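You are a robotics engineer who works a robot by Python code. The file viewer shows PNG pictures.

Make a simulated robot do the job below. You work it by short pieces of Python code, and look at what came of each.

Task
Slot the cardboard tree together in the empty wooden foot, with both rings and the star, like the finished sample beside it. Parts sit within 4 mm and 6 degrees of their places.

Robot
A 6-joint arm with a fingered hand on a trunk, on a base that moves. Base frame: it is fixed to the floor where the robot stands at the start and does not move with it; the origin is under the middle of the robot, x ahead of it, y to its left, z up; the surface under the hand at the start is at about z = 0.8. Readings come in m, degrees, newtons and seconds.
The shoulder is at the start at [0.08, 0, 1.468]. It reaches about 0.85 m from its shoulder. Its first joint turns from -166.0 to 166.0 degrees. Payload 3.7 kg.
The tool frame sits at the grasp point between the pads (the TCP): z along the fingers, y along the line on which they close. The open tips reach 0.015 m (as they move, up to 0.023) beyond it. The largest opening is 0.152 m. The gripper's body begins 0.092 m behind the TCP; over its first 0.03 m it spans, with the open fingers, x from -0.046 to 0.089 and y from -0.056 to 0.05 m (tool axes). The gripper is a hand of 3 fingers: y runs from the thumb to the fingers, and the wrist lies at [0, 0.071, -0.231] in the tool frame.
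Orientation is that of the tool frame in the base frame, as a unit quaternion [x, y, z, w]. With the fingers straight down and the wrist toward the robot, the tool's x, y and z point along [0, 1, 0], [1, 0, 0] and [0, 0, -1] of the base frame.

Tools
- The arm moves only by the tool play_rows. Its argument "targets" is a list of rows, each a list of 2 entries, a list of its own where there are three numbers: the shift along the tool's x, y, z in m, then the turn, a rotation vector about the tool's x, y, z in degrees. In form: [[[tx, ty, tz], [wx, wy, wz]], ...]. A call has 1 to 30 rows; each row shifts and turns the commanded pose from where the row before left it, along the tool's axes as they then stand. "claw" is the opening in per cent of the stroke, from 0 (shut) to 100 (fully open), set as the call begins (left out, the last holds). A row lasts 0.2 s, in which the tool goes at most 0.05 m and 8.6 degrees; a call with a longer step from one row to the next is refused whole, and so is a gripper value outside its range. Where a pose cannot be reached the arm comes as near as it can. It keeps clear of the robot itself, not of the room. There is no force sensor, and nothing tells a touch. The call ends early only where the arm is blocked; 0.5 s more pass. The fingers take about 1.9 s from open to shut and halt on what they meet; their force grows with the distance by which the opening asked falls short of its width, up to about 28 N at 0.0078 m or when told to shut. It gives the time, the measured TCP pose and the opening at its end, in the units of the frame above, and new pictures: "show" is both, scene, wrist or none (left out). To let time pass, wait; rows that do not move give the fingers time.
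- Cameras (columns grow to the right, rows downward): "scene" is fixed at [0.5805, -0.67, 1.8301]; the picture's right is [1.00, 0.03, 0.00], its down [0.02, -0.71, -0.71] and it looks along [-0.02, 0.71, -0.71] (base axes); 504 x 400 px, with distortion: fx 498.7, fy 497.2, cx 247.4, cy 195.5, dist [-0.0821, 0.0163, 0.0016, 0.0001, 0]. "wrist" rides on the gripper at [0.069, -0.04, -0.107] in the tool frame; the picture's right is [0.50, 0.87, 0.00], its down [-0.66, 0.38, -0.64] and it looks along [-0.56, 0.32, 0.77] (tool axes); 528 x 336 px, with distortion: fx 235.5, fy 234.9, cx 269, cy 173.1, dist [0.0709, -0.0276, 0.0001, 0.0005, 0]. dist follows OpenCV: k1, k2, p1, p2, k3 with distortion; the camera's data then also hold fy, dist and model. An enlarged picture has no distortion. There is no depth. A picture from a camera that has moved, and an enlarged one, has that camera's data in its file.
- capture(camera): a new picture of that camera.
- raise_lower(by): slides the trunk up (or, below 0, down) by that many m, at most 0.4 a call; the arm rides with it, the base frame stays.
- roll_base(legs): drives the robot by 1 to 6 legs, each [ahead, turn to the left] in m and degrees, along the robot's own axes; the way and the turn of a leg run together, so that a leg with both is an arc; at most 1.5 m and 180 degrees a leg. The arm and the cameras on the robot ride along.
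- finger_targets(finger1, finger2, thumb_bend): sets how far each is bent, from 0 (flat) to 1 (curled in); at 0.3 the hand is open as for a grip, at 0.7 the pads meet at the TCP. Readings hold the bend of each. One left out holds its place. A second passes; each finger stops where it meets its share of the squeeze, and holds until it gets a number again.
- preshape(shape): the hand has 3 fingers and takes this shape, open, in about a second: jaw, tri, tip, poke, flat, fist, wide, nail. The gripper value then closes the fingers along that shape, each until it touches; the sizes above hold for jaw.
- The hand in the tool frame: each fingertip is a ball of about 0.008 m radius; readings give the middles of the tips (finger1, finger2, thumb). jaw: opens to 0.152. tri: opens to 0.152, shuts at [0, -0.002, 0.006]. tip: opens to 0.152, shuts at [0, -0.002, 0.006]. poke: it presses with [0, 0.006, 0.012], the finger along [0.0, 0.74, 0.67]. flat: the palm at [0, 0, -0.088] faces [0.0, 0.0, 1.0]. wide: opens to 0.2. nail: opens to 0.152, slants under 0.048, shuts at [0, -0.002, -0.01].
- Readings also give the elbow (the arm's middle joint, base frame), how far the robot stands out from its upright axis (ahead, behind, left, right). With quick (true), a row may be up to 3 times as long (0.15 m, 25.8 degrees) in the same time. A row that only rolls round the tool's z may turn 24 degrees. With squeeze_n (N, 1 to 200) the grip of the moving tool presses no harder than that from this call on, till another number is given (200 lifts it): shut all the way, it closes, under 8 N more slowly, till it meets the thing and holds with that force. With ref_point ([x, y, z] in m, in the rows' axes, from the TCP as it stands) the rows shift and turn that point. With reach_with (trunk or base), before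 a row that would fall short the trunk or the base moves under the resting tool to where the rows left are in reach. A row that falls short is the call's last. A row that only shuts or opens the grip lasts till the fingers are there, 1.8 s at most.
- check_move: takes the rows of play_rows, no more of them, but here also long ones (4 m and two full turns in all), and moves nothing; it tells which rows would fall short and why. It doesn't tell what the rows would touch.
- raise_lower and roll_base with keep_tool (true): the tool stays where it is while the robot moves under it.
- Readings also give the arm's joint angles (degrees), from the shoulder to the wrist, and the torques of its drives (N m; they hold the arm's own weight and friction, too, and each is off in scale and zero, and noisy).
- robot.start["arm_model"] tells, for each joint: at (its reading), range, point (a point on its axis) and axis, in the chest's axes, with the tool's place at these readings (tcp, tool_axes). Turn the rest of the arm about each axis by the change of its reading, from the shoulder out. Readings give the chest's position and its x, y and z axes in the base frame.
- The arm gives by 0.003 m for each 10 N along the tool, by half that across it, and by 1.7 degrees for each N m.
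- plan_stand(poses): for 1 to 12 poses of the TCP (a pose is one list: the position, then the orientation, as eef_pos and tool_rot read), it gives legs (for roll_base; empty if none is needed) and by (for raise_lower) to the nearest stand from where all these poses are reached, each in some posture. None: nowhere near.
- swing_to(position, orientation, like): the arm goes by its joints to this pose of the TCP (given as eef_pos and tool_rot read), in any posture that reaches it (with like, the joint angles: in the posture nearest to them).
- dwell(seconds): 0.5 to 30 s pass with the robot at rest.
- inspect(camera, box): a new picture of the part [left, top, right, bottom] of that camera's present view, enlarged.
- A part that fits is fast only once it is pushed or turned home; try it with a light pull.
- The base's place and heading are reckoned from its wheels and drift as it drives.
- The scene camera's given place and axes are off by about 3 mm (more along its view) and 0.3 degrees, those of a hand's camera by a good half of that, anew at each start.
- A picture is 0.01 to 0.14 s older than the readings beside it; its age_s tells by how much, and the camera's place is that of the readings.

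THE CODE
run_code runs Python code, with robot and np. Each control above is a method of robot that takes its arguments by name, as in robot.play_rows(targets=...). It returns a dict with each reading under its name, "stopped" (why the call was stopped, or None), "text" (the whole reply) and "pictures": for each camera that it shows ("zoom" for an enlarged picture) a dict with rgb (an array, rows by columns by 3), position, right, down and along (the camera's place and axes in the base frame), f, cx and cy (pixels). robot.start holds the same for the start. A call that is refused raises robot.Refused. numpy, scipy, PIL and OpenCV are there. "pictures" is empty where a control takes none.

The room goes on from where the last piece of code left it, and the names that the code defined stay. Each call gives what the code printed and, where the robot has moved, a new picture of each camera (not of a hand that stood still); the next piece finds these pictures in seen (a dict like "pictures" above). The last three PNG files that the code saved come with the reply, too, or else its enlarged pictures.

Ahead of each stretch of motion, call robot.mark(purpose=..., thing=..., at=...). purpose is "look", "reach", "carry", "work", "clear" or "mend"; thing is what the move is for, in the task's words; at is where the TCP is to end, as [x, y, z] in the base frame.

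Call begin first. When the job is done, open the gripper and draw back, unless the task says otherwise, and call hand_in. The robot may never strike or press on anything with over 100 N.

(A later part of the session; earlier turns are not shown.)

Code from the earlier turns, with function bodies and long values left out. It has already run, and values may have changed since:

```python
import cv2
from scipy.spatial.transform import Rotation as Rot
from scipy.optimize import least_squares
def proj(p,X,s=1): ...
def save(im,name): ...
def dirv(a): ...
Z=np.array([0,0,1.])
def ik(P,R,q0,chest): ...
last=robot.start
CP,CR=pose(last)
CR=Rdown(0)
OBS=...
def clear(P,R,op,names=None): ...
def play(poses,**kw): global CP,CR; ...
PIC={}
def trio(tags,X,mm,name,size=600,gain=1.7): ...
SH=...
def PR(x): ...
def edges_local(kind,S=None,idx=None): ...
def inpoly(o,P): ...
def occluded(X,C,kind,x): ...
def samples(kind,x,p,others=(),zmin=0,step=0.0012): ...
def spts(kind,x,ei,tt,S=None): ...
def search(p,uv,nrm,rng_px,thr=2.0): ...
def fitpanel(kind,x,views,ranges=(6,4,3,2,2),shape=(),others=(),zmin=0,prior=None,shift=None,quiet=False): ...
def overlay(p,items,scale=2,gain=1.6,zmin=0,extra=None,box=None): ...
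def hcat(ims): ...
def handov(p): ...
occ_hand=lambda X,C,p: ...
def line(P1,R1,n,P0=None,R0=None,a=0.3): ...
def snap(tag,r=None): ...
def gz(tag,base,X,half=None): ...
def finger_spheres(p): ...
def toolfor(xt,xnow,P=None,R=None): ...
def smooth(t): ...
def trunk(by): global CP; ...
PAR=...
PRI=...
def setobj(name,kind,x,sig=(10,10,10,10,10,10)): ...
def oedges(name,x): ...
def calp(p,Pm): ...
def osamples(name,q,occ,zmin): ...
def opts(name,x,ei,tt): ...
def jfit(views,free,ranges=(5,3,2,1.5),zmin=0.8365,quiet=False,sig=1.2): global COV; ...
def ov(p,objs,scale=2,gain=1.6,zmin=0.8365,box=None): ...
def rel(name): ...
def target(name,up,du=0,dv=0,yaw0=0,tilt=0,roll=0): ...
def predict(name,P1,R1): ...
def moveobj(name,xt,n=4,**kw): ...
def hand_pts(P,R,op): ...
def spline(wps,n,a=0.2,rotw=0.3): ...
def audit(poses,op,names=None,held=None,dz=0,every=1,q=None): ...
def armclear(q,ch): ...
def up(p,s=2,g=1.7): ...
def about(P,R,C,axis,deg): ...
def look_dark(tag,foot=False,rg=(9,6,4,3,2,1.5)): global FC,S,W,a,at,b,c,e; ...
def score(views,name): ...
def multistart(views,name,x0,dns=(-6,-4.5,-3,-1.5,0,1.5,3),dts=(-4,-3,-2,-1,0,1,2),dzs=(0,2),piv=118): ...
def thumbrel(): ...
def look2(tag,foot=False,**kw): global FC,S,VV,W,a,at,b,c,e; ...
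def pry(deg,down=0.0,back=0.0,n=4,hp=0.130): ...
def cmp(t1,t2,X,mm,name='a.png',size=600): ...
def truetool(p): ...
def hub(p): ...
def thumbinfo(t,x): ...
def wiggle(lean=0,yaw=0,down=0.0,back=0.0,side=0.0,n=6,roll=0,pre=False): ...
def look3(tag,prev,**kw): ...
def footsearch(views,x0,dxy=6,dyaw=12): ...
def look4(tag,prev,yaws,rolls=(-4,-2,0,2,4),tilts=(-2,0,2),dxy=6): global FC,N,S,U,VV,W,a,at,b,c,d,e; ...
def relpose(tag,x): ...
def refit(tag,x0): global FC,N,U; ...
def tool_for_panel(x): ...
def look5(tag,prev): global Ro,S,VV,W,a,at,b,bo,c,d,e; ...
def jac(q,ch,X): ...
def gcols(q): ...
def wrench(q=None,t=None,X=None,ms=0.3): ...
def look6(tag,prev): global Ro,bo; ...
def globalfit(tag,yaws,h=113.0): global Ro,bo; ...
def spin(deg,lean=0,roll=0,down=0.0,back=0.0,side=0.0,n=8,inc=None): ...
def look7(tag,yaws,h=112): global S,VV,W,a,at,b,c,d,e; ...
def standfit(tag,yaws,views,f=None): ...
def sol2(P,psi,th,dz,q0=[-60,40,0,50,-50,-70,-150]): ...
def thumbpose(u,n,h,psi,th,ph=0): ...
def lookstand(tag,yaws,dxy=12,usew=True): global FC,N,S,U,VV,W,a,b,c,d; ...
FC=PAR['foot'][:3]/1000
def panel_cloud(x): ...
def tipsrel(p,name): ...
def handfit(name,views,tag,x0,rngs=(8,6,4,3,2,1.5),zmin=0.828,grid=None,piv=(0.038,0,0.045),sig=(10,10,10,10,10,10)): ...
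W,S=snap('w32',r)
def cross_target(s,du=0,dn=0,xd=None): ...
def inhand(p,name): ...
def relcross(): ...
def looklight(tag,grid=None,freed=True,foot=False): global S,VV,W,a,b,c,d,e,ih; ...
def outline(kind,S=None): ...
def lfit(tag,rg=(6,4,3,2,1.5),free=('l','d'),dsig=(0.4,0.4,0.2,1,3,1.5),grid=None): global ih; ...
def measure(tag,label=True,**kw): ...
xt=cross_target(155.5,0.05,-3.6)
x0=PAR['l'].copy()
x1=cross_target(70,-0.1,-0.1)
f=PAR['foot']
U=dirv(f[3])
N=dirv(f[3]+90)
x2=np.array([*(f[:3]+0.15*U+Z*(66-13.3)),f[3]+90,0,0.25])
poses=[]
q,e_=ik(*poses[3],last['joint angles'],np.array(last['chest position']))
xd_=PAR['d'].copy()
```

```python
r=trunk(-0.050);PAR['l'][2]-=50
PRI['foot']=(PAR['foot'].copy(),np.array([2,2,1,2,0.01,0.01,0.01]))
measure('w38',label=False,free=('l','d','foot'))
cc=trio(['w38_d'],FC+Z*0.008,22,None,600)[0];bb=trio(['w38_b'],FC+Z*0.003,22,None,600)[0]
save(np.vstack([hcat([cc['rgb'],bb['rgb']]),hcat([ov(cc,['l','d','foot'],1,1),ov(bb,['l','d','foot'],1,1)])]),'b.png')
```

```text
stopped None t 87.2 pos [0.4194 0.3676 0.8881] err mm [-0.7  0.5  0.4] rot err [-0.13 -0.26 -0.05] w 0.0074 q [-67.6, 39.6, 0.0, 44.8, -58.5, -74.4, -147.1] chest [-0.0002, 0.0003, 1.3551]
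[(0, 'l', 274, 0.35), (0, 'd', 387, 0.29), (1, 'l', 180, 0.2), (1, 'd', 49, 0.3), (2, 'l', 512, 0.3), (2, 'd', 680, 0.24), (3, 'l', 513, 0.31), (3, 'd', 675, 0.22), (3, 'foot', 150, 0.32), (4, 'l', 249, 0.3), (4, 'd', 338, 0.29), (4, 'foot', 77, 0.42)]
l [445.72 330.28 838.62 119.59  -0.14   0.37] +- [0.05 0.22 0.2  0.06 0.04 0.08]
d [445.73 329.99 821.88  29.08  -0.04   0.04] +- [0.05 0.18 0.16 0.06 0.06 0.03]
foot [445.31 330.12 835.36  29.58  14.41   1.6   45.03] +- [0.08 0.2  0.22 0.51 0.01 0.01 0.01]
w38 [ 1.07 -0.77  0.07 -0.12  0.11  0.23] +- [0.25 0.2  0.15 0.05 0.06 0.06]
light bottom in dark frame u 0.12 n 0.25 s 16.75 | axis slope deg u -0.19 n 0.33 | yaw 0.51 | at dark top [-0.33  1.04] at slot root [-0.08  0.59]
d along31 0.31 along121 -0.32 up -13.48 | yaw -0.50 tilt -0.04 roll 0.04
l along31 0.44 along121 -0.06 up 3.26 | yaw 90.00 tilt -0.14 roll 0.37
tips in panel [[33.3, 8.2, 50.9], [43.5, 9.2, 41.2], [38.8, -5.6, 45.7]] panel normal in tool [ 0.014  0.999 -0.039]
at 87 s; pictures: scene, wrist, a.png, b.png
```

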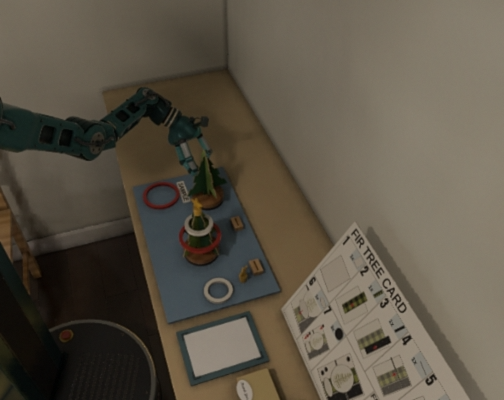

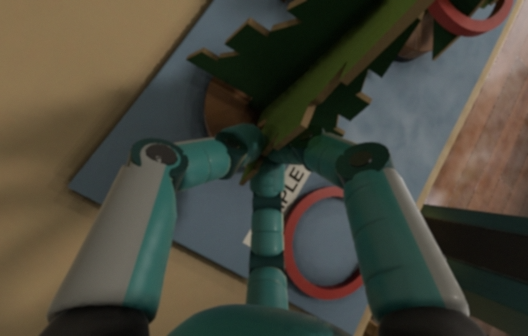

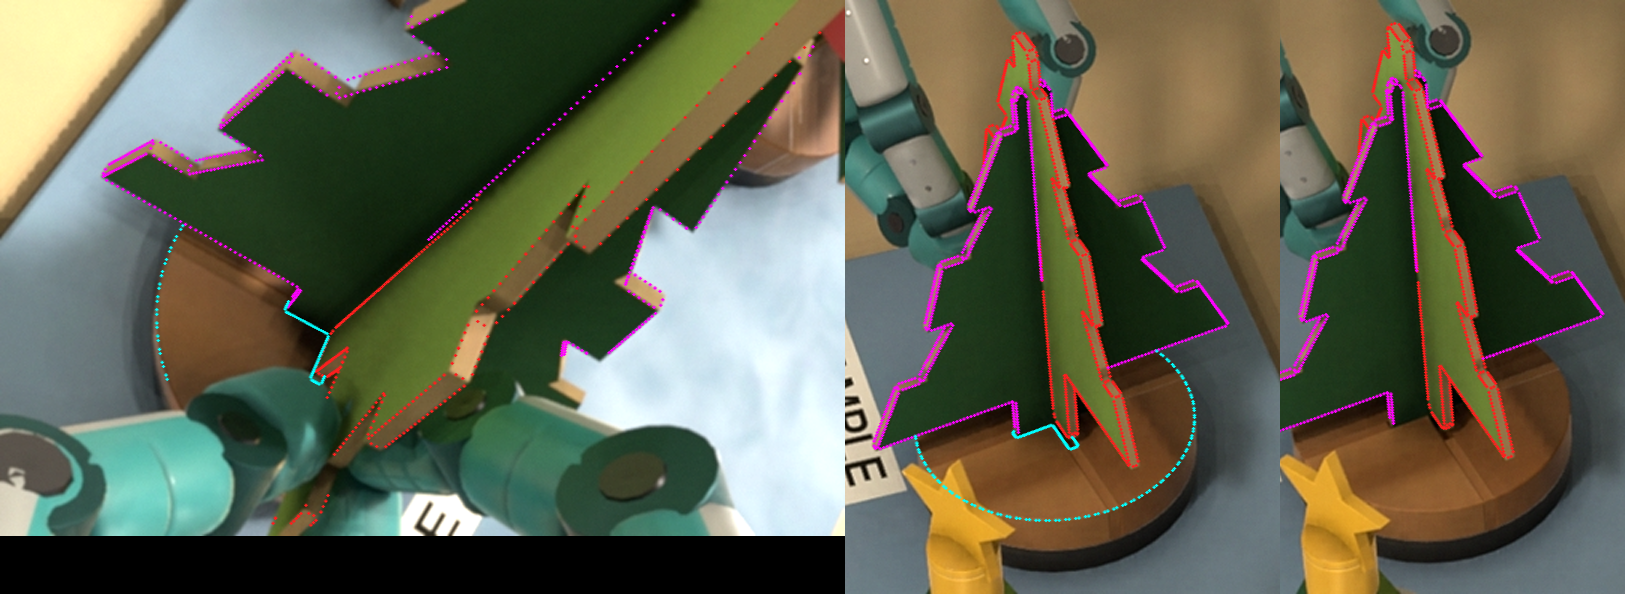

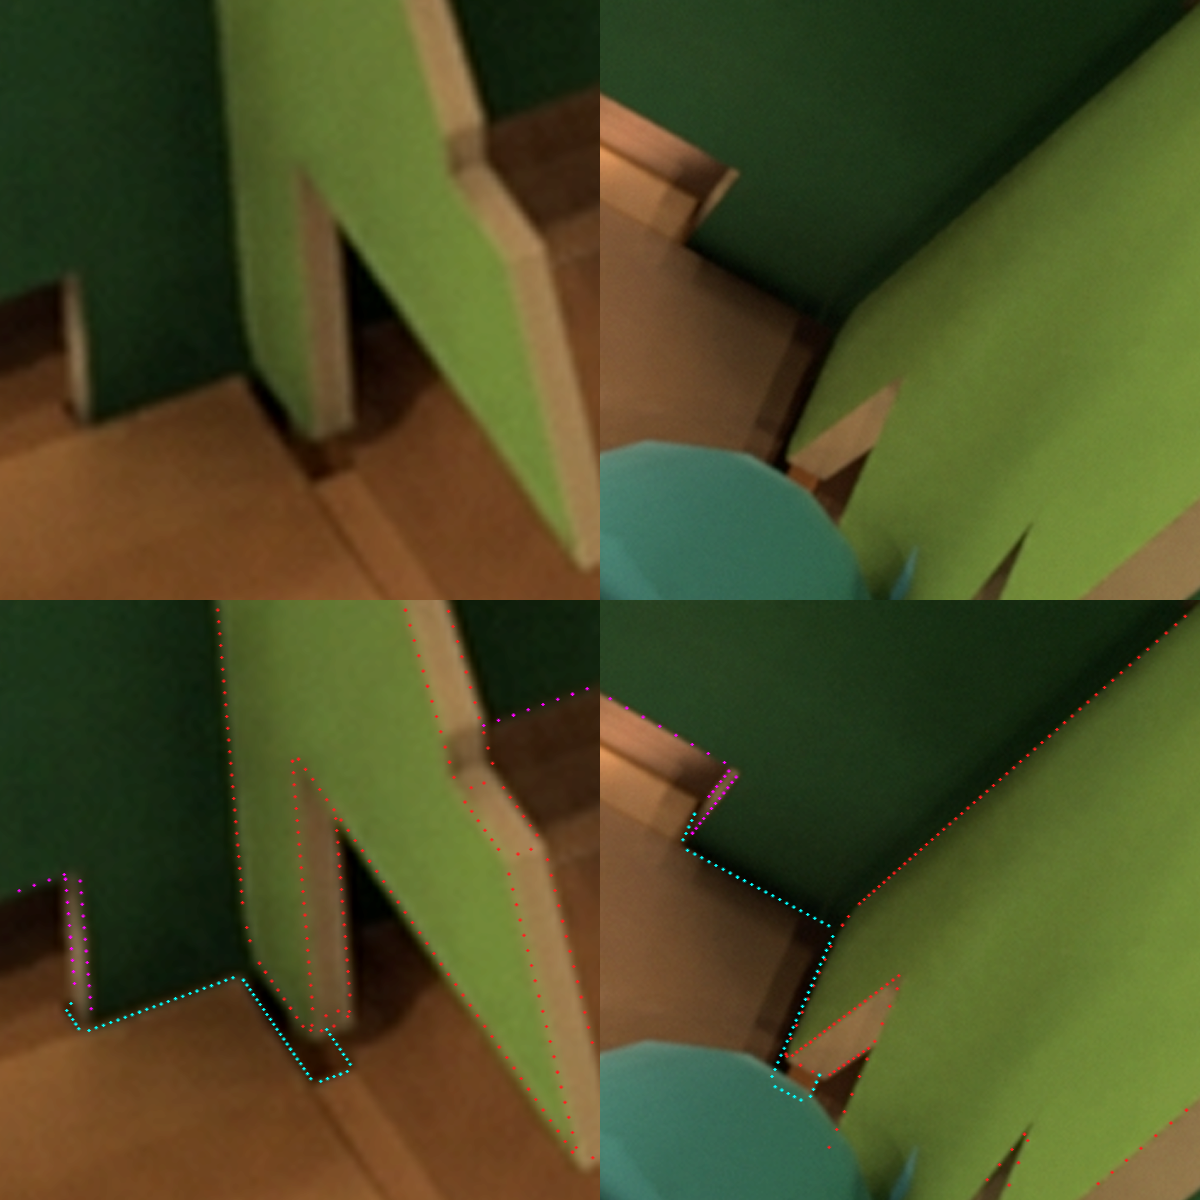

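```python
x=PAR['l'].copy();x[:3]+=-0.45*U-0.15*N-2.2*Z;x[5]=0.2;x[4]=-0.05
r=moveobj('l',x,2)
def crop2(tag):
    cc=trio([tag+'_d'],FC+Z*0.008,22,None,600)[0];bb=trio([tag+'_b'],FC+Z*0.003,22,None,600)[0]
    save(np.vstack([hcat([cc['rgb'],bb['rgb']]),hcat([ov(cc,['l','d','foot'],1,1),ov(bb,['l','d','foot'],1,1)])]),'b.png')
measure('w39',label=False,dsig=(0.5,0.5,0.2,1,1,1));crop2('w39')
```

```text
ik [ -67.   40.   44.  -58.  -74. -146.] 0.0
stopped None t 88.1 pos [0.4178 0.366  0.8857] err mm [-2.2 -0.7  0. ] rot err [-0.01 -0.02 -0.07] w 0.0075 q [-67.5, 39.2, 0.0, 45.1, -58.2, -74.3, -147.0] chest [-0.0, 0.0004, 1.3551]
[(0, 'l', 265, 0.34), (0, 'd', 369, 0.29), (1, 'l', 175, 0.23), (1, 'd', 50, 0.35), (2, 'l', 488, 0.22), (2, 'd', 681, 0.28), (3, 'l', 486, 0.38), (3, 'd', 685, 0.27), (3, 'foot', 134, 0.34), (4, 'l', 240, 0.33), (4, 'd', 309, 0.28), (4, 'foot', 66, 0.35)]
l [444.86 330.1  835.34 120.06  -0.4   -0.29] +- [0.05 0.16 0.16 0.07 0.04 0.09]
d [445.64 330.01 822.01  29.17   0.04  -0.58] +- [0.05 0.09 0.09 0.06 0.06 0.03]
w39 [ 2.01 -0.72  1.19 -0.31  0.11  0.16] +- [0.21 0.18 0.12 0.06 0.06 0.06]
light bottom in dark frame u -0.51 n 0.47 s 13.34 | axis slope deg u 0.18 n -0.25 | yaw 0.89 | at dark top [-0.07 -0.15] at slot root [-0.31  0.19]
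d along31 0.24 along121 -0.25 up -13.34 | yaw -0.41 tilt 0.04 roll -0.58
l along31 -0.40 along121 0.21 up -0.01 | yaw 90.47 tilt -0.40 roll -0.29
tips in panel [[33.3, 8.2, 51.1], [43.5, 9.2, 41.3], [38.7, -5.6, 45.7]] panel normal in tool [ 0.014  1.    -0.028]
at 88 s; pictures: scene, wrist, a.png, b.png
```

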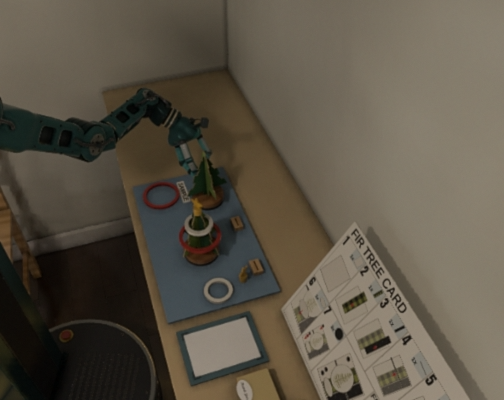

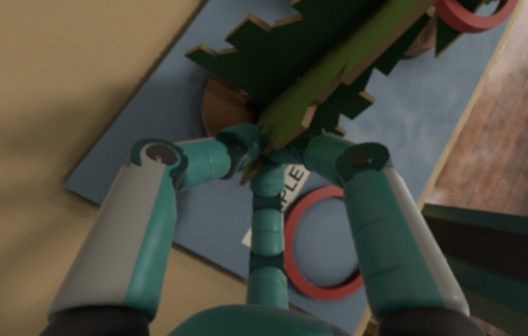

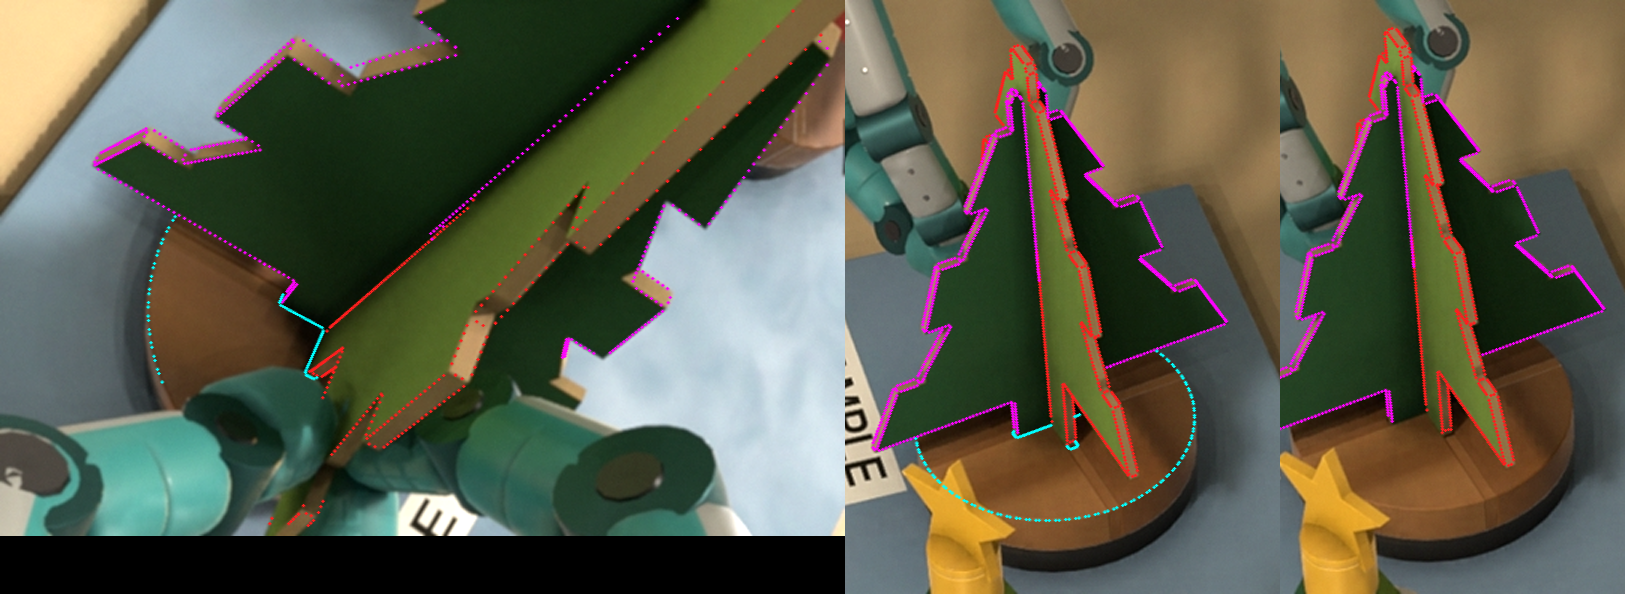

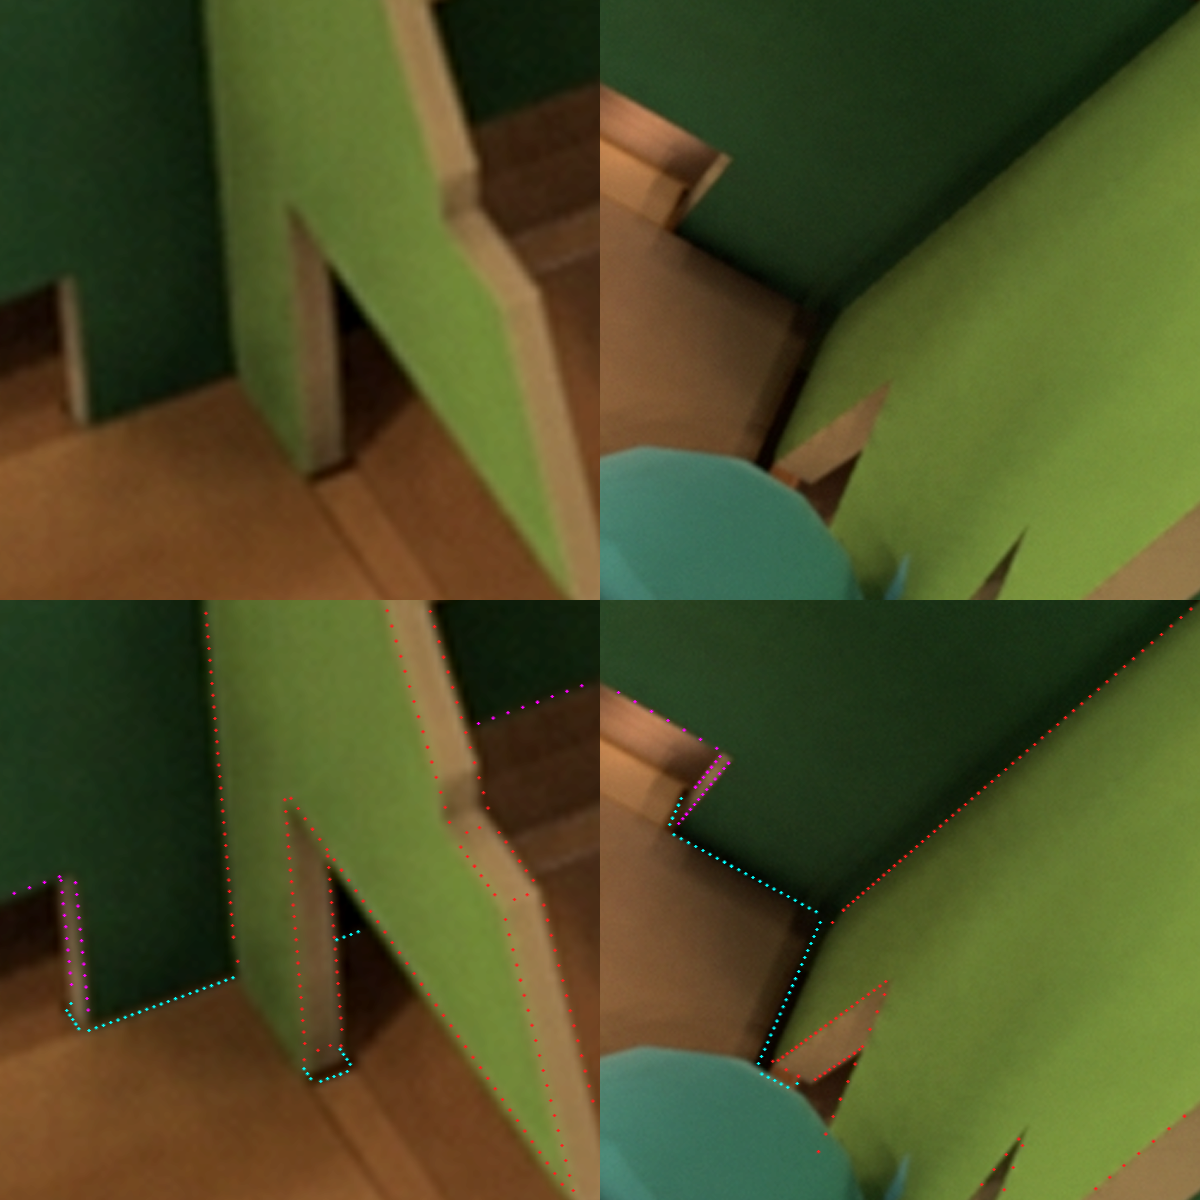

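```python
P1=CP+U*0.00035+Z*0.0001
r=play([(P1,CR),(P1-Z*0.0008,CR),(P1-Z*0.002,CR),(P1-Z*0.0032,CR)]);PAR['l'][2]-=3
measure('w40',label=False,dsig=(0.5,0.5,0.2,1,1,1));crop2('w40')
```

```text
stopped None t 89.4 pos [0.4202 0.3673 0.883 ] err mm [-0.1  0.5  0.4] rot err [ 0.03 -0.16 -0.02] w 0.0076 q [-67.4, 39.8, 0.0, 43.3, -58.5, -73.5, -146.0] chest [-0.0, 0.0006, 1.3551]
[(0, 'l', 263, 0.37), (0, 'd', 366, 0.26), (1, 'l', 167, 0.22), (1, 'd', 49, 0.41), (2, 'l', 468, 0.23), (2, 'd', 672, 0.29), (3, 'l', 466, 0.4), (3, 'd', 677, 0.26), (3, 'foot', 148, 0.51), (4, 'l', 233, 0.32), (4, 'd', 297, 0.27), (4, 'foot', 58, 0.3)]
l [445.71 330.67 832.71 119.27   0.19  -0.28] +- [0.06 0.23 0.16 0.06 0.05 0.12]
d [445.68 330.01 822.03  29.14   0.11   0.23] +- [0.05 0.09 0.08 0.06 0.06 0.03]
w40 [ 1.14 -1.19  0.72 -0.18  0.1   0.17] +- [0.2  0.18 0.12 0.06 0.06 0.06]
light bottom in dark frame u 0.31 n 0.57 s 10.67 | axis slope deg u -0.04 n -0.17 | yaw 0.13 | at dark top [0.22 0.14] at slot root [0.27 0.38]
d along31 0.27 along121 -0.27 up -13.32 | yaw -0.45 tilt 0.11 roll 0.23
l along31 0.62 along121 0.28 up -2.65 | yaw 89.69 tilt 0.19 roll -0.28
tips in panel [[33.2, 8.2, 51.0], [43.4, 9.2, 41.3], [38.9, -5.6, 45.8]] panel normal in tool [ 0.012  0.999 -0.046]
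at 89 s; pictures: scene, wrist, a.png, b.png
```

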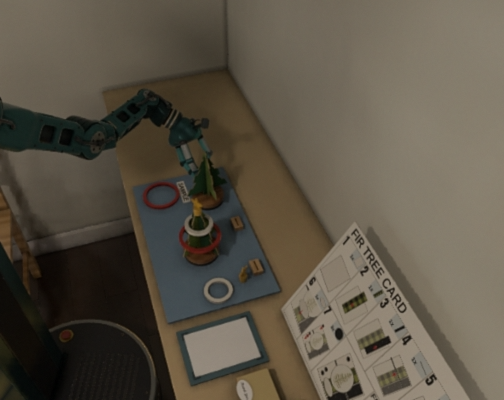

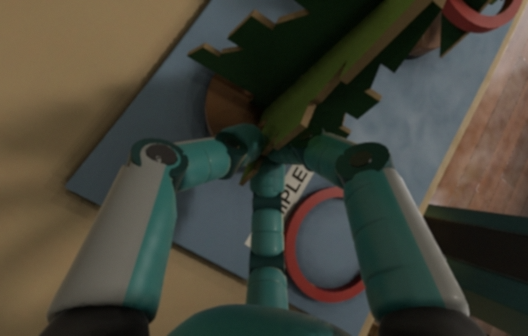

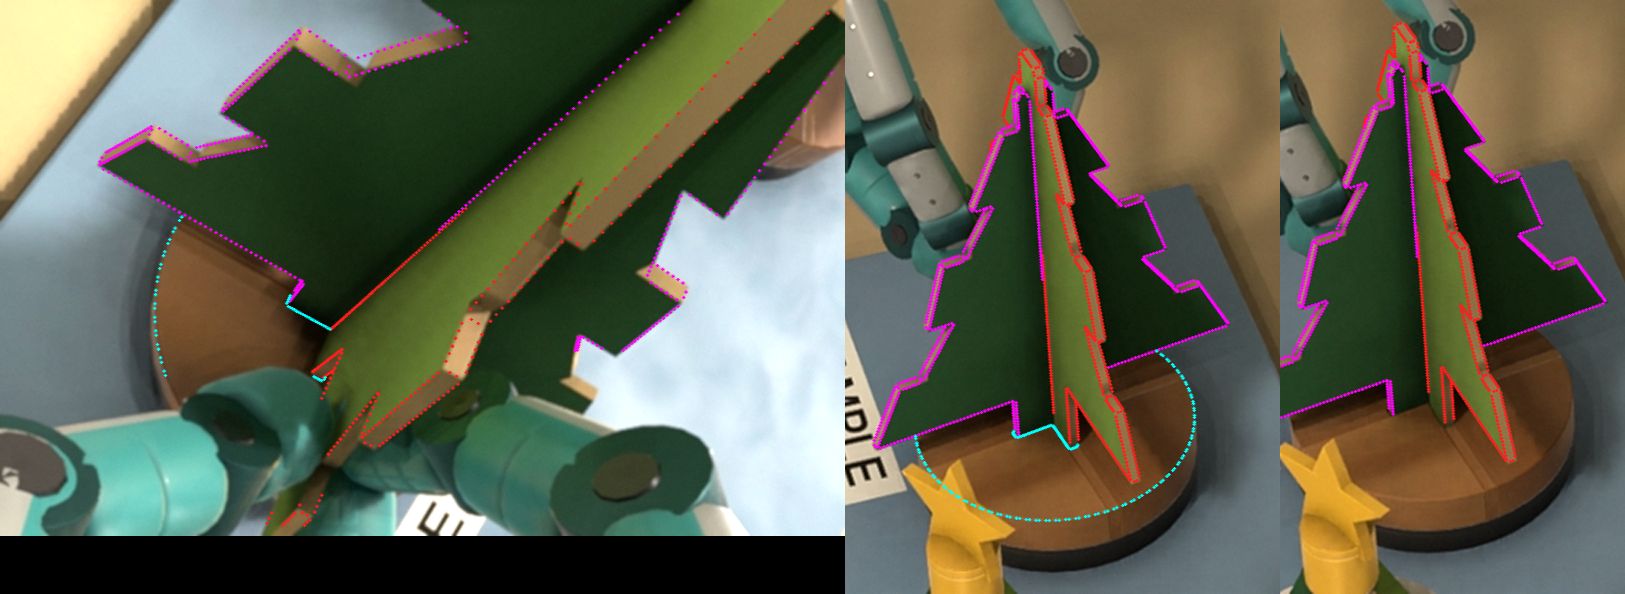

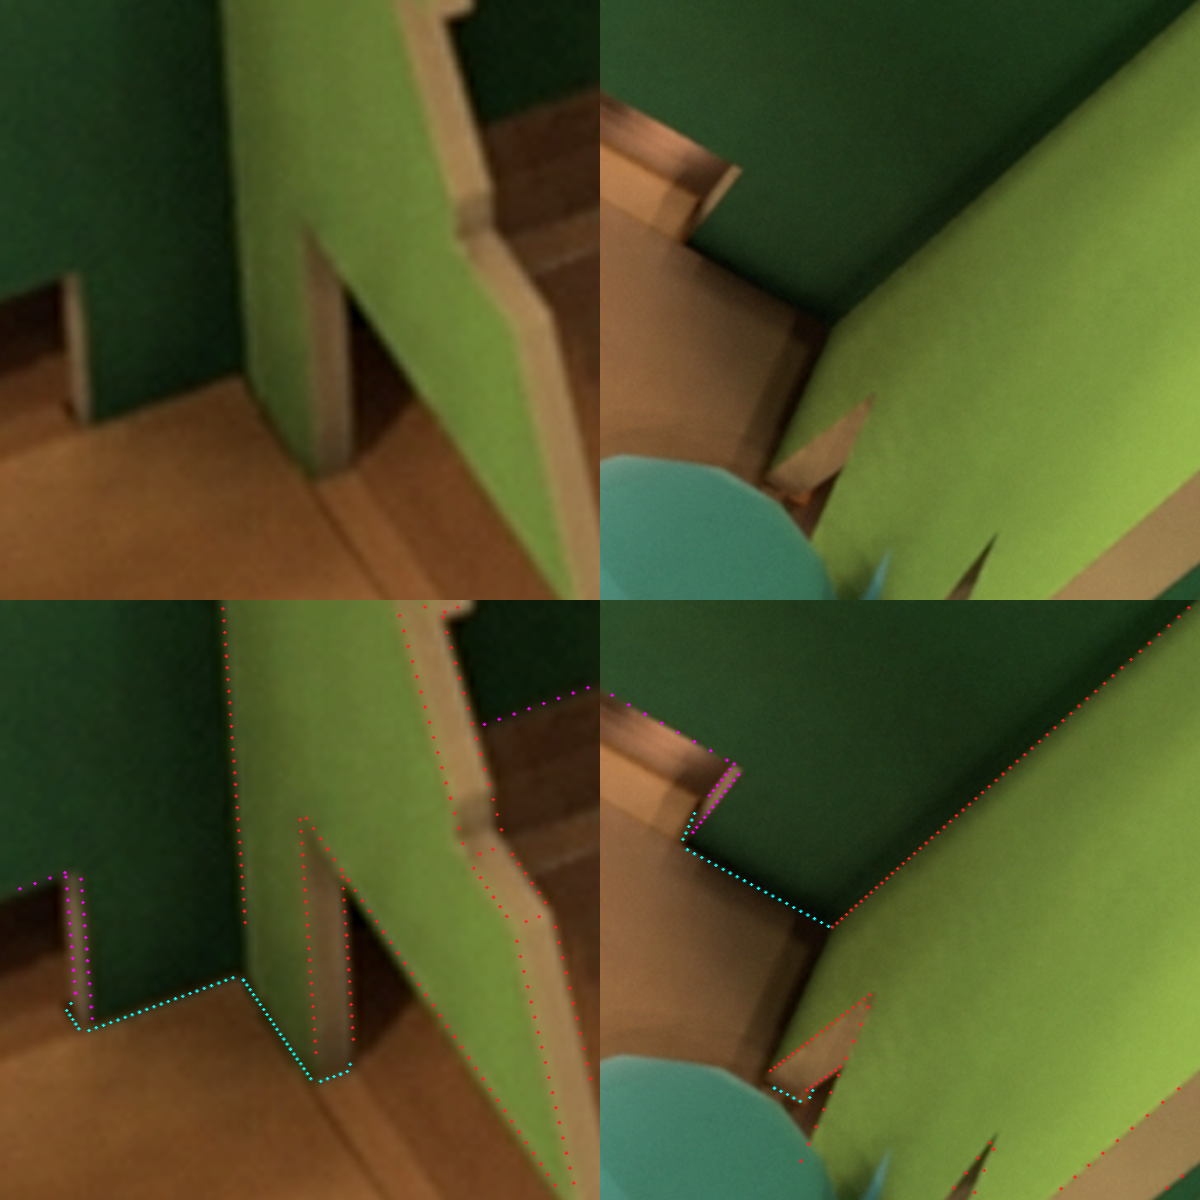

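```python
robot.mark(purpose='work',thing='light tree panel: press home in the foot',at=[float(v) for v in CP-Z*0.0115])
wrench()
predict('l',CP-Z*0.0107,CR)
trunk(-0.0115)
wrench()
measure('w41',label=False,dsig=(0.5,0.5,0.2,1,1,1))
crop2('w41')
```

```text
hand pushes: U -0.4 N -1.0 Z 0.3 | moments U 0.01 N 0.12 Z 0.10
stopped None t 90.3 pos [0.4198 0.3672 0.8714] err mm [-0.5  0.4  0.3] rot err [ 0.03 -0.16 -0.02] w 0.0077 q [-67.4, 39.9, 0.0, 42.9, -58.6, -73.4, -145.8] chest [0.0001, 0.0002, 1.3436]
hand pushes: U 0.5 N -0.5 Z -0.8 | moments U -0.08 N 0.01 Z 0.03
[(0, 'l', 233, 0.39), (0, 'd', 314, 0.26), (1, 'l', 139, 0.19), (1, 'd', 36, 0.63), (2, 'l', 401, 0.32), (2, 'd', 661, 0.26), (3, 'l', 407, 0.32), (3, 'd', 663, 0.25), (3, 'foot', 144, 0.53), (4, 'l', 206, 0.33), (4, 'd', 248, 0.26), (4, 'foot', 58, 0.24)]
l [445.68 329.98 821.94 119.28   0.27   0.62] +- [0.06 0.22 0.15 0.07 0.05 0.12]
d [445.6  329.9  821.95  29.08  -0.71   0.23] +- [0.05 0.09 0.08 0.06 0.06 0.04]
w41 [ 1.25 -0.34  0.9  -0.25  0.18  0.15] +- [0.2  0.18 0.13 0.06 0.06 0.06]
light bottom in dark frame u 0.11 n 0.03 s -0.01 | axis slope deg u 0.04 n -0.09 | yaw 0.20 | at dark top [ 0.21 -0.22] at slot root [ 0.16 -0.1 ]
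d along31 0.15 along121 -0.33 up -13.40 | yaw -0.50 tilt -0.71 roll 0.23
l along31 0.25 along121 -0.30 up -13.42 | yaw 89.70 tilt 0.27 roll 0.62
tips in panel [[33.2, 8.1, 50.9], [43.6, 9.2, 41.4], [38.9, -5.7, 45.9]] panel normal in tool [ 0.013  0.999 -0.046]
at 90 s; pictures: scene, wrist, a.png, b.png
```

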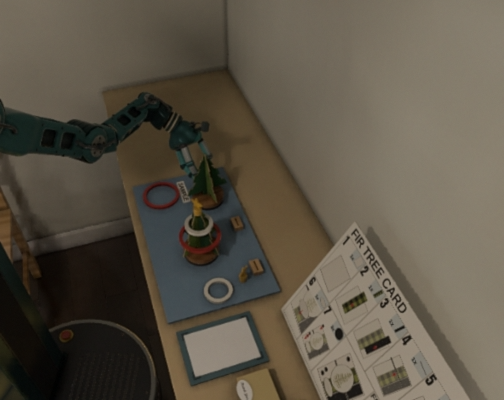

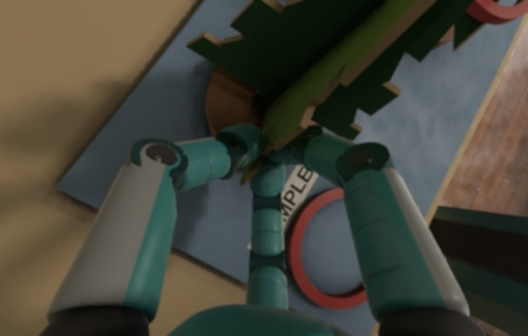

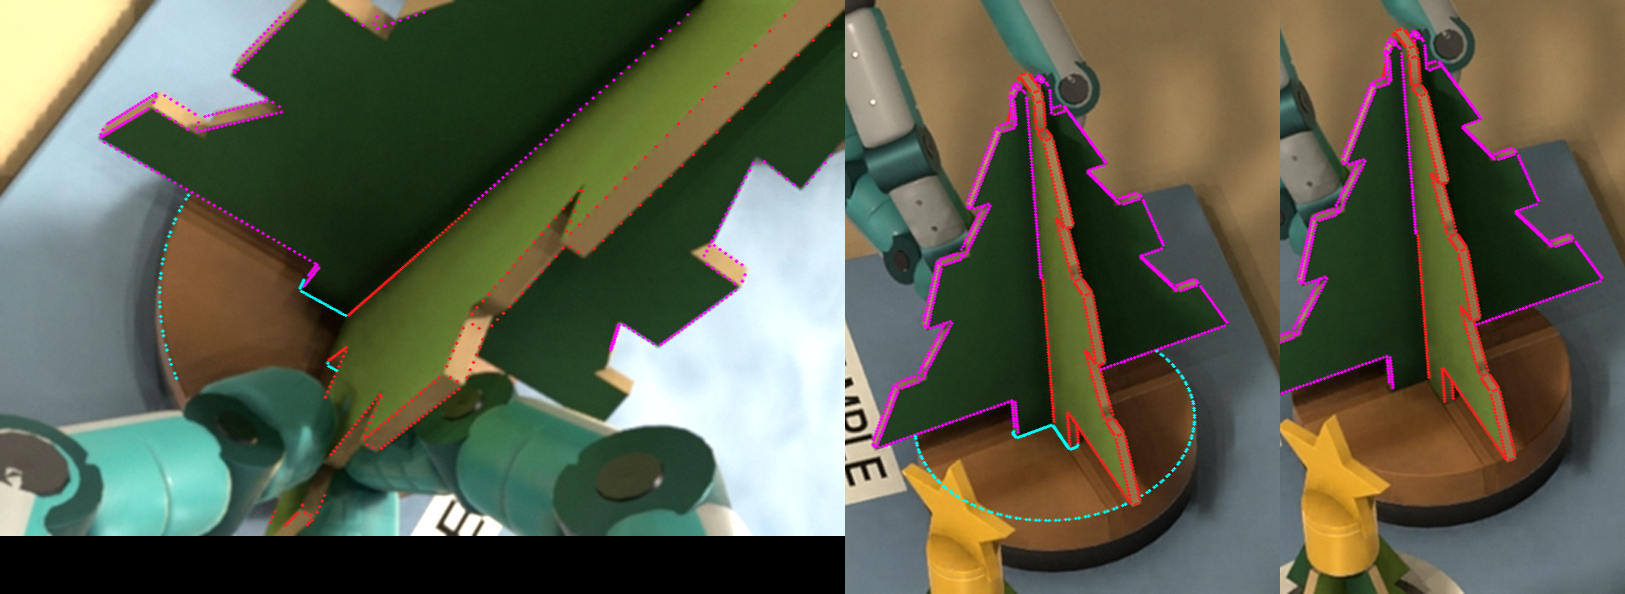

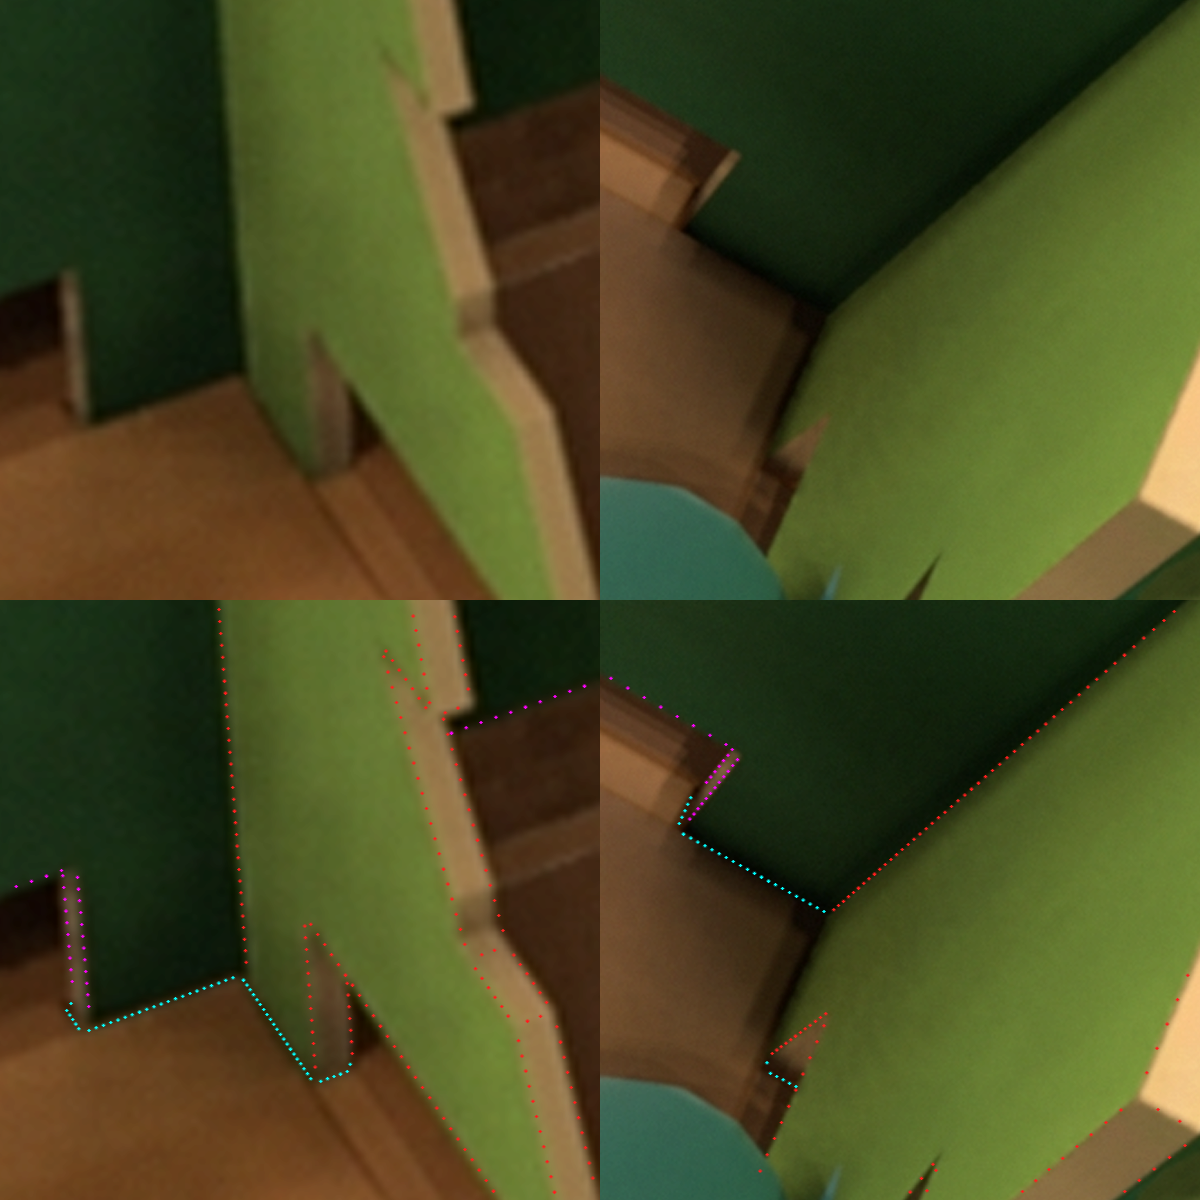

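```python
OBS['dark']=panel_cloud(PAR['d']);OBS['light']=panel_cloud(PAR['l'])
Pt,Rt_=truetool(W);print(Pt,CP)
for op in (0.008,0.02,0.03,0.036,0.045):
    print(op,clear(Pt,Rt_,op,['dark','light','foot']))
print(SH)
zr=gz('w41_red',W,[0.3085,0.3395,0.8195],75);zs=gz('s41_red',S,[0.3085,0.3395,0.8195],30)
save(hcat([up(zr,1,1.6),up(zs,1,1.6)]) if False else hcat([np.clip(zr['rgb']*1.6,0,255).astype(np.uint8),np.clip(zs['rgb']*1.6,0,255).astype(np.uint8)]),'a.png')
```

```text
[0.4207 0.3646 0.8712] [0.4203 0.3668 0.8711]
0.008 {'dark': 18, 'foot': 15, 'light': -3, 'wall': 216, 'mat': 35}
0.02 {'dark': 15, 'foot': 12, 'light': 3, 'wall': 214, 'mat': 32}
0.03 {'dark': 13, 'foot': 10, 'light': 6, 'wall': 212, 'mat': 29}
0.036 {'dark': 11, 'foot': 10, 'light': 8, 'wall': 211, 'mat': 27}
0.045 {'dark': 8, 'foot': 10, 'light': 10, 'wall': 210, 'mat': 24}
{'tw': 13.85, 'h1': 30, 'w1': 61.75178829654285, 'w2': 52.083270056127475, 'h2': 51.61902280553549, 'w3': 44.467928060622334, 'w4': 31.91498975448821, 'h3': 72.0822309129542, 'w5': 40.70163221582247, 'w6': 33.95803011536615, 'h4': 95.71871725158582, 'w7': 26.55984011269152, 'w8': 15.880965558884494, 'h5': 113.98361226572875, 'w9': 22.87640160538247, 'w10': 11.0, 'h6': 140.2, 'w11': 5.85, 'h7': 154.2, 'sw': 1.83, 'hs': 76.11241030574887, 't': 2.996718548697923}
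at 90 s; pictures: a.png
```

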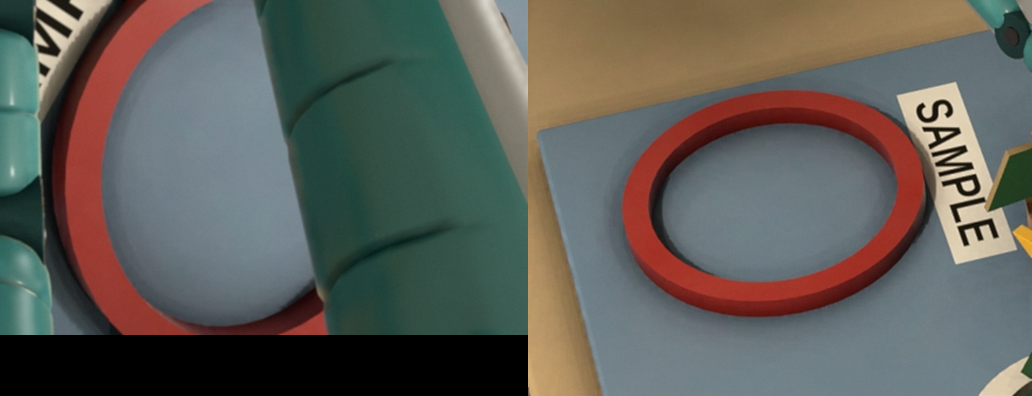

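```python
robot.mark(purpose='clear',thing='light tree panel',at=[float(v) for v in CP])
r=play([(CP.copy(),CR.copy())],claw=22)
print(np.round(last['fingertips'],4))
W,S=snap('w42')
a=gz('w42_d',S,FC+Z*0.06,30);b=gz('w42_b',W,FC+Z*0.03,110)
ca,cb=calp(a,PAR),None
PAR['w42']=PAR['w41'].copy()
save(hcat([np.clip(ov(calp(a,PAR),['l','d','foot'],1,1)*1.0,0,255).astype(np.uint8),np.clip(b['rgb']*1.7,0,255).astype(np.uint8)]),'a.png')
```

```text
stopped None t 91.6 pos [0.4199 0.3655 0.8703] err mm [-0.4 -1.3 -0.8] rot err [-0.1  -0.09  0.04] w 0.0331 q [-67.4, 39.9, 0.0, 42.9, -58.6, -73.4, -145.7] chest [0.0004, 0.0003, 1.3435]
[[ 0.0212  0.0115  0.0054]
 [-0.0207  0.0126  0.006 ]
 [ 0.     -0.0238  0.0061]]
at 92 s; pictures: scene, wrist, a.png
```

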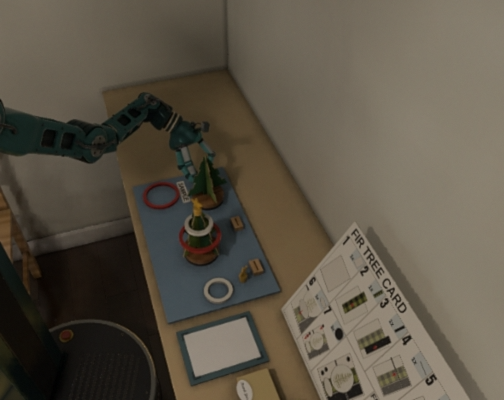

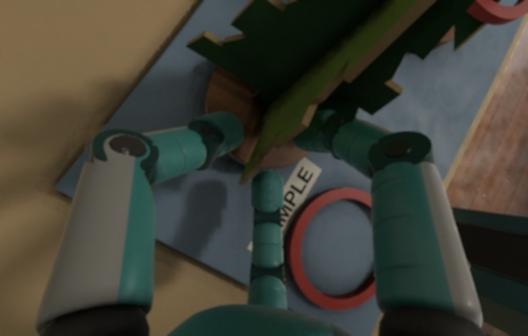

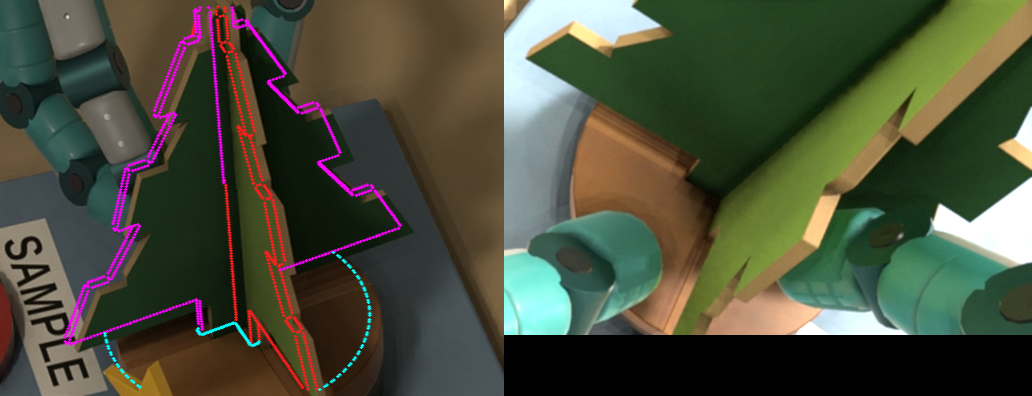

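```python
def ringR(x): return Rot.from_rotvec(np.radians([x[3],x[4],0])).as_matrix()
def ringX(x,ci,a):
    r=np.where(ci%2==0,x[5],x[6]);z=np.where(ci<2,x[7],0.)
    L=np.c_[r*np.cos(a),r*np.sin(a),z]
    return (L@ringR(x).T+x[:3])/1000
def ringvis(x,q,n=120):
    a=np.tile(np.arange(n)*2*np.pi/n,4);ci=np.repeat(np.arange(4),n);X=ringX(x,ci,a)
    d=q['position']-X;d/=np.linalg.norm(d,axis=1)[:,None];ok=np.ones(len(X),bool)
    for t in np.r_[0.3,np.arange(1,110,1.0)]:
        L=((X*1000+d*t)-x[:3])@ringR(x);r=np.hypot(L[:,0],L[:,1])
        ok&=~((r<x[5])&(r>x[6])&(L[:,2]>0)&(L[:,2]<x[7]))
    return ci[ok],a[ok]
def iscol(c,kind):
    c=c.astype(float)+1
    if kind=='red': return (c[:,0]>1.9*c[:,1])&(c[:,0]>1.9*c[:,2])&(c[:,1]<1.45*c[:,2])
    if kind=='white': return (c[:,0]>0.98*c[:,2])&(c[:,0]<1.5*c[:,2])&(c[:,0]>0.97*c[:,1])&(c[:,0]>45)
def teal(c):
    c=c.astype(float)+1;return (c[:,1]>1.35*c[:,0])&(c[:,1]>0.97*c[:,2])
def px(p,uv):
    h,w=p['rgb'].shape[:2];return p['rgb'][np.clip(np.round(uv[:,1]).astype(int),0,h-1),np.clip(np.round(uv[:,0]).astype(int),0,w-1)]
def ringfit(x0,tags,kind,free,rng_mm=(3,1.5,0.8,0.6),sig=None,mask=None):
    x=np.array(x0,float);free=list(free);sig=np.array([20,20,20,10,10,5,5,5.]) if sig is None else np.array(sig,float)
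    Q=[calp(PIC[t],PAR) for t in tags]
    for rm in rng_mm:
        obs=[]
        for t,q in zip(tags,Q):
            p=PIC[t];ci,a=ringvis(x,q);X=ringX(x,ci,a);uv=proj(q,X);tv=proj(q,ringX(x,ci,a+0.002))-uv;tv/=np.linalg.norm(tv,axis=1)[:,None];nr=tv[:,::-1]*[1,-1]
            sc=q['f']/np.mean((X-q['position'])@q['along'])/1000;h,w=p['rgb'].shape[:2]
            s,ok,g=search(p,uv,nr,max(rm*sc,2.0));e=uv+nr*s[:,None];c1,c2=px(p,e+nr*2.5),px(p,e-nr*2.5)
            ok&=(iscol(c1,kind)|iscol(c2,kind))&~teal(c1)&~teal(c2)&(e[:,0]>4)&(e[:,0]<w-5)&(e[:,1]>4)&(e[:,1]<h-5)
            if mask is not None: ok&=mask(t,X,ci,a)
            obs.append((q,ci[ok],a[ok],e[ok],nr[ok],sc))
        def res(v):
            y=x.copy();y[free]=v
            return np.concatenate([((proj(q,ringX(y,ci,a))-e)*nr).sum(1)/0.5 for q,ci,a,e,nr,sc in obs if len(ci)]+[(y-x0)[free]/sig[free]*3])
        so=least_squares(res,x[free],loss='cauchy');x[free]=so.x
    print(kind,np.round(x,2),[(len(o[1]),round(float(np.median(np.abs(((proj(o[0],ringX(x,o[1],o[2]))-o[3])*o[4]).sum(1)))),2)) if len(o[1]) else 0 for o in obs])
    return x
def ringov(t,x,gain=1.6,scale=2):
    p=PIC[t];q=calp(p,PAR);im=cv2.resize(np.clip(p['rgb']*gain,0,255).astype(np.uint8),None,fx=scale,fy=scale,interpolation=cv2.INTER_CUBIC)
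    ci,a=ringvis(x,q,90)
    for u,v in proj(q,ringX(x,ci,a),scale): cv2.circle(im,(int(round(u*4)),int(round(v*4))),5,(0,255,255),-1,cv2.LINE_AA,2)
    return im
xr=ringfit([308.5,339.5,811.4,0,0,52.5,43.5,8],['s41_red','w41_red','w42_wrist'],'red',[0,1,5,6,7])
xr_s=ringfit(xr,['s41_red'],'red',[0,1,5,6,7])
zs=gz('s42_sam',S,[0.4439,0.1359,0.895],33)
xsr=ringfit([443.9,135.9,873.5,0,0,*xr[5:]],['s42_sam','w1_sample'],'red',[0,1,2,3,4,5,6])
xsw=ringfit([443.9,135.9,917.6,0,0,34.5,25.5,8],['s42_sam','w1_sample'],'white',[0,1,2,3,4,5,6])
save(hcat([ringov('s41_red',xr),ringov('w41_red',xr)]),'a.png')
save(hcat([ringov('s42_sam',xsr),ringov('s42_sam',xsw)]),'b.png')
save(hcat([ov(PIC['w42_d'],['l','d','foot'],2),ringov('w1_sample',xsr)]),'c.png')
```

```text
red [309.38 338.69 811.4    0.     0.    52.51  43.51   8.12] [(337, 0.32), (103, 0.5), (163, 0.85)]
red [309.39 339.03 811.4    0.     0.    52.64  43.57   7.75] [(338, 0.15)]
red [444.19 135.78 873.32  -0.03  -0.    52.58  43.52   8.12] [(214, 0.18), (100, 0.28)]
white [444.16 136.01 917.53   0.1    0.02  34.66  25.4    8.  ] [(221, 0.21), (155, 0.3)]
at 92 s; pictures: none, as the robot has not moved
```

View /tmp/b.png

```text
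The path /tmp/b.png does not exist. Please provide a valid path.
```

```python
import os; print(os.getcwd())
save(hcat([ringov('s41_red',xr),ringov('w41_red',xr)]),'r1.png')
save(hcat([ringov('s42_sam',xsr),ringov('s42_sam',xsw)]),'r2.png')
save(hcat([ov(PIC['w42_d'],['l','d','foot'],2),ringov('w1_sample',xsr)]),'r3.png')
```

```text
/workdir/runs/start0
at 92 s; pictures: none, as the robot has not moved
```

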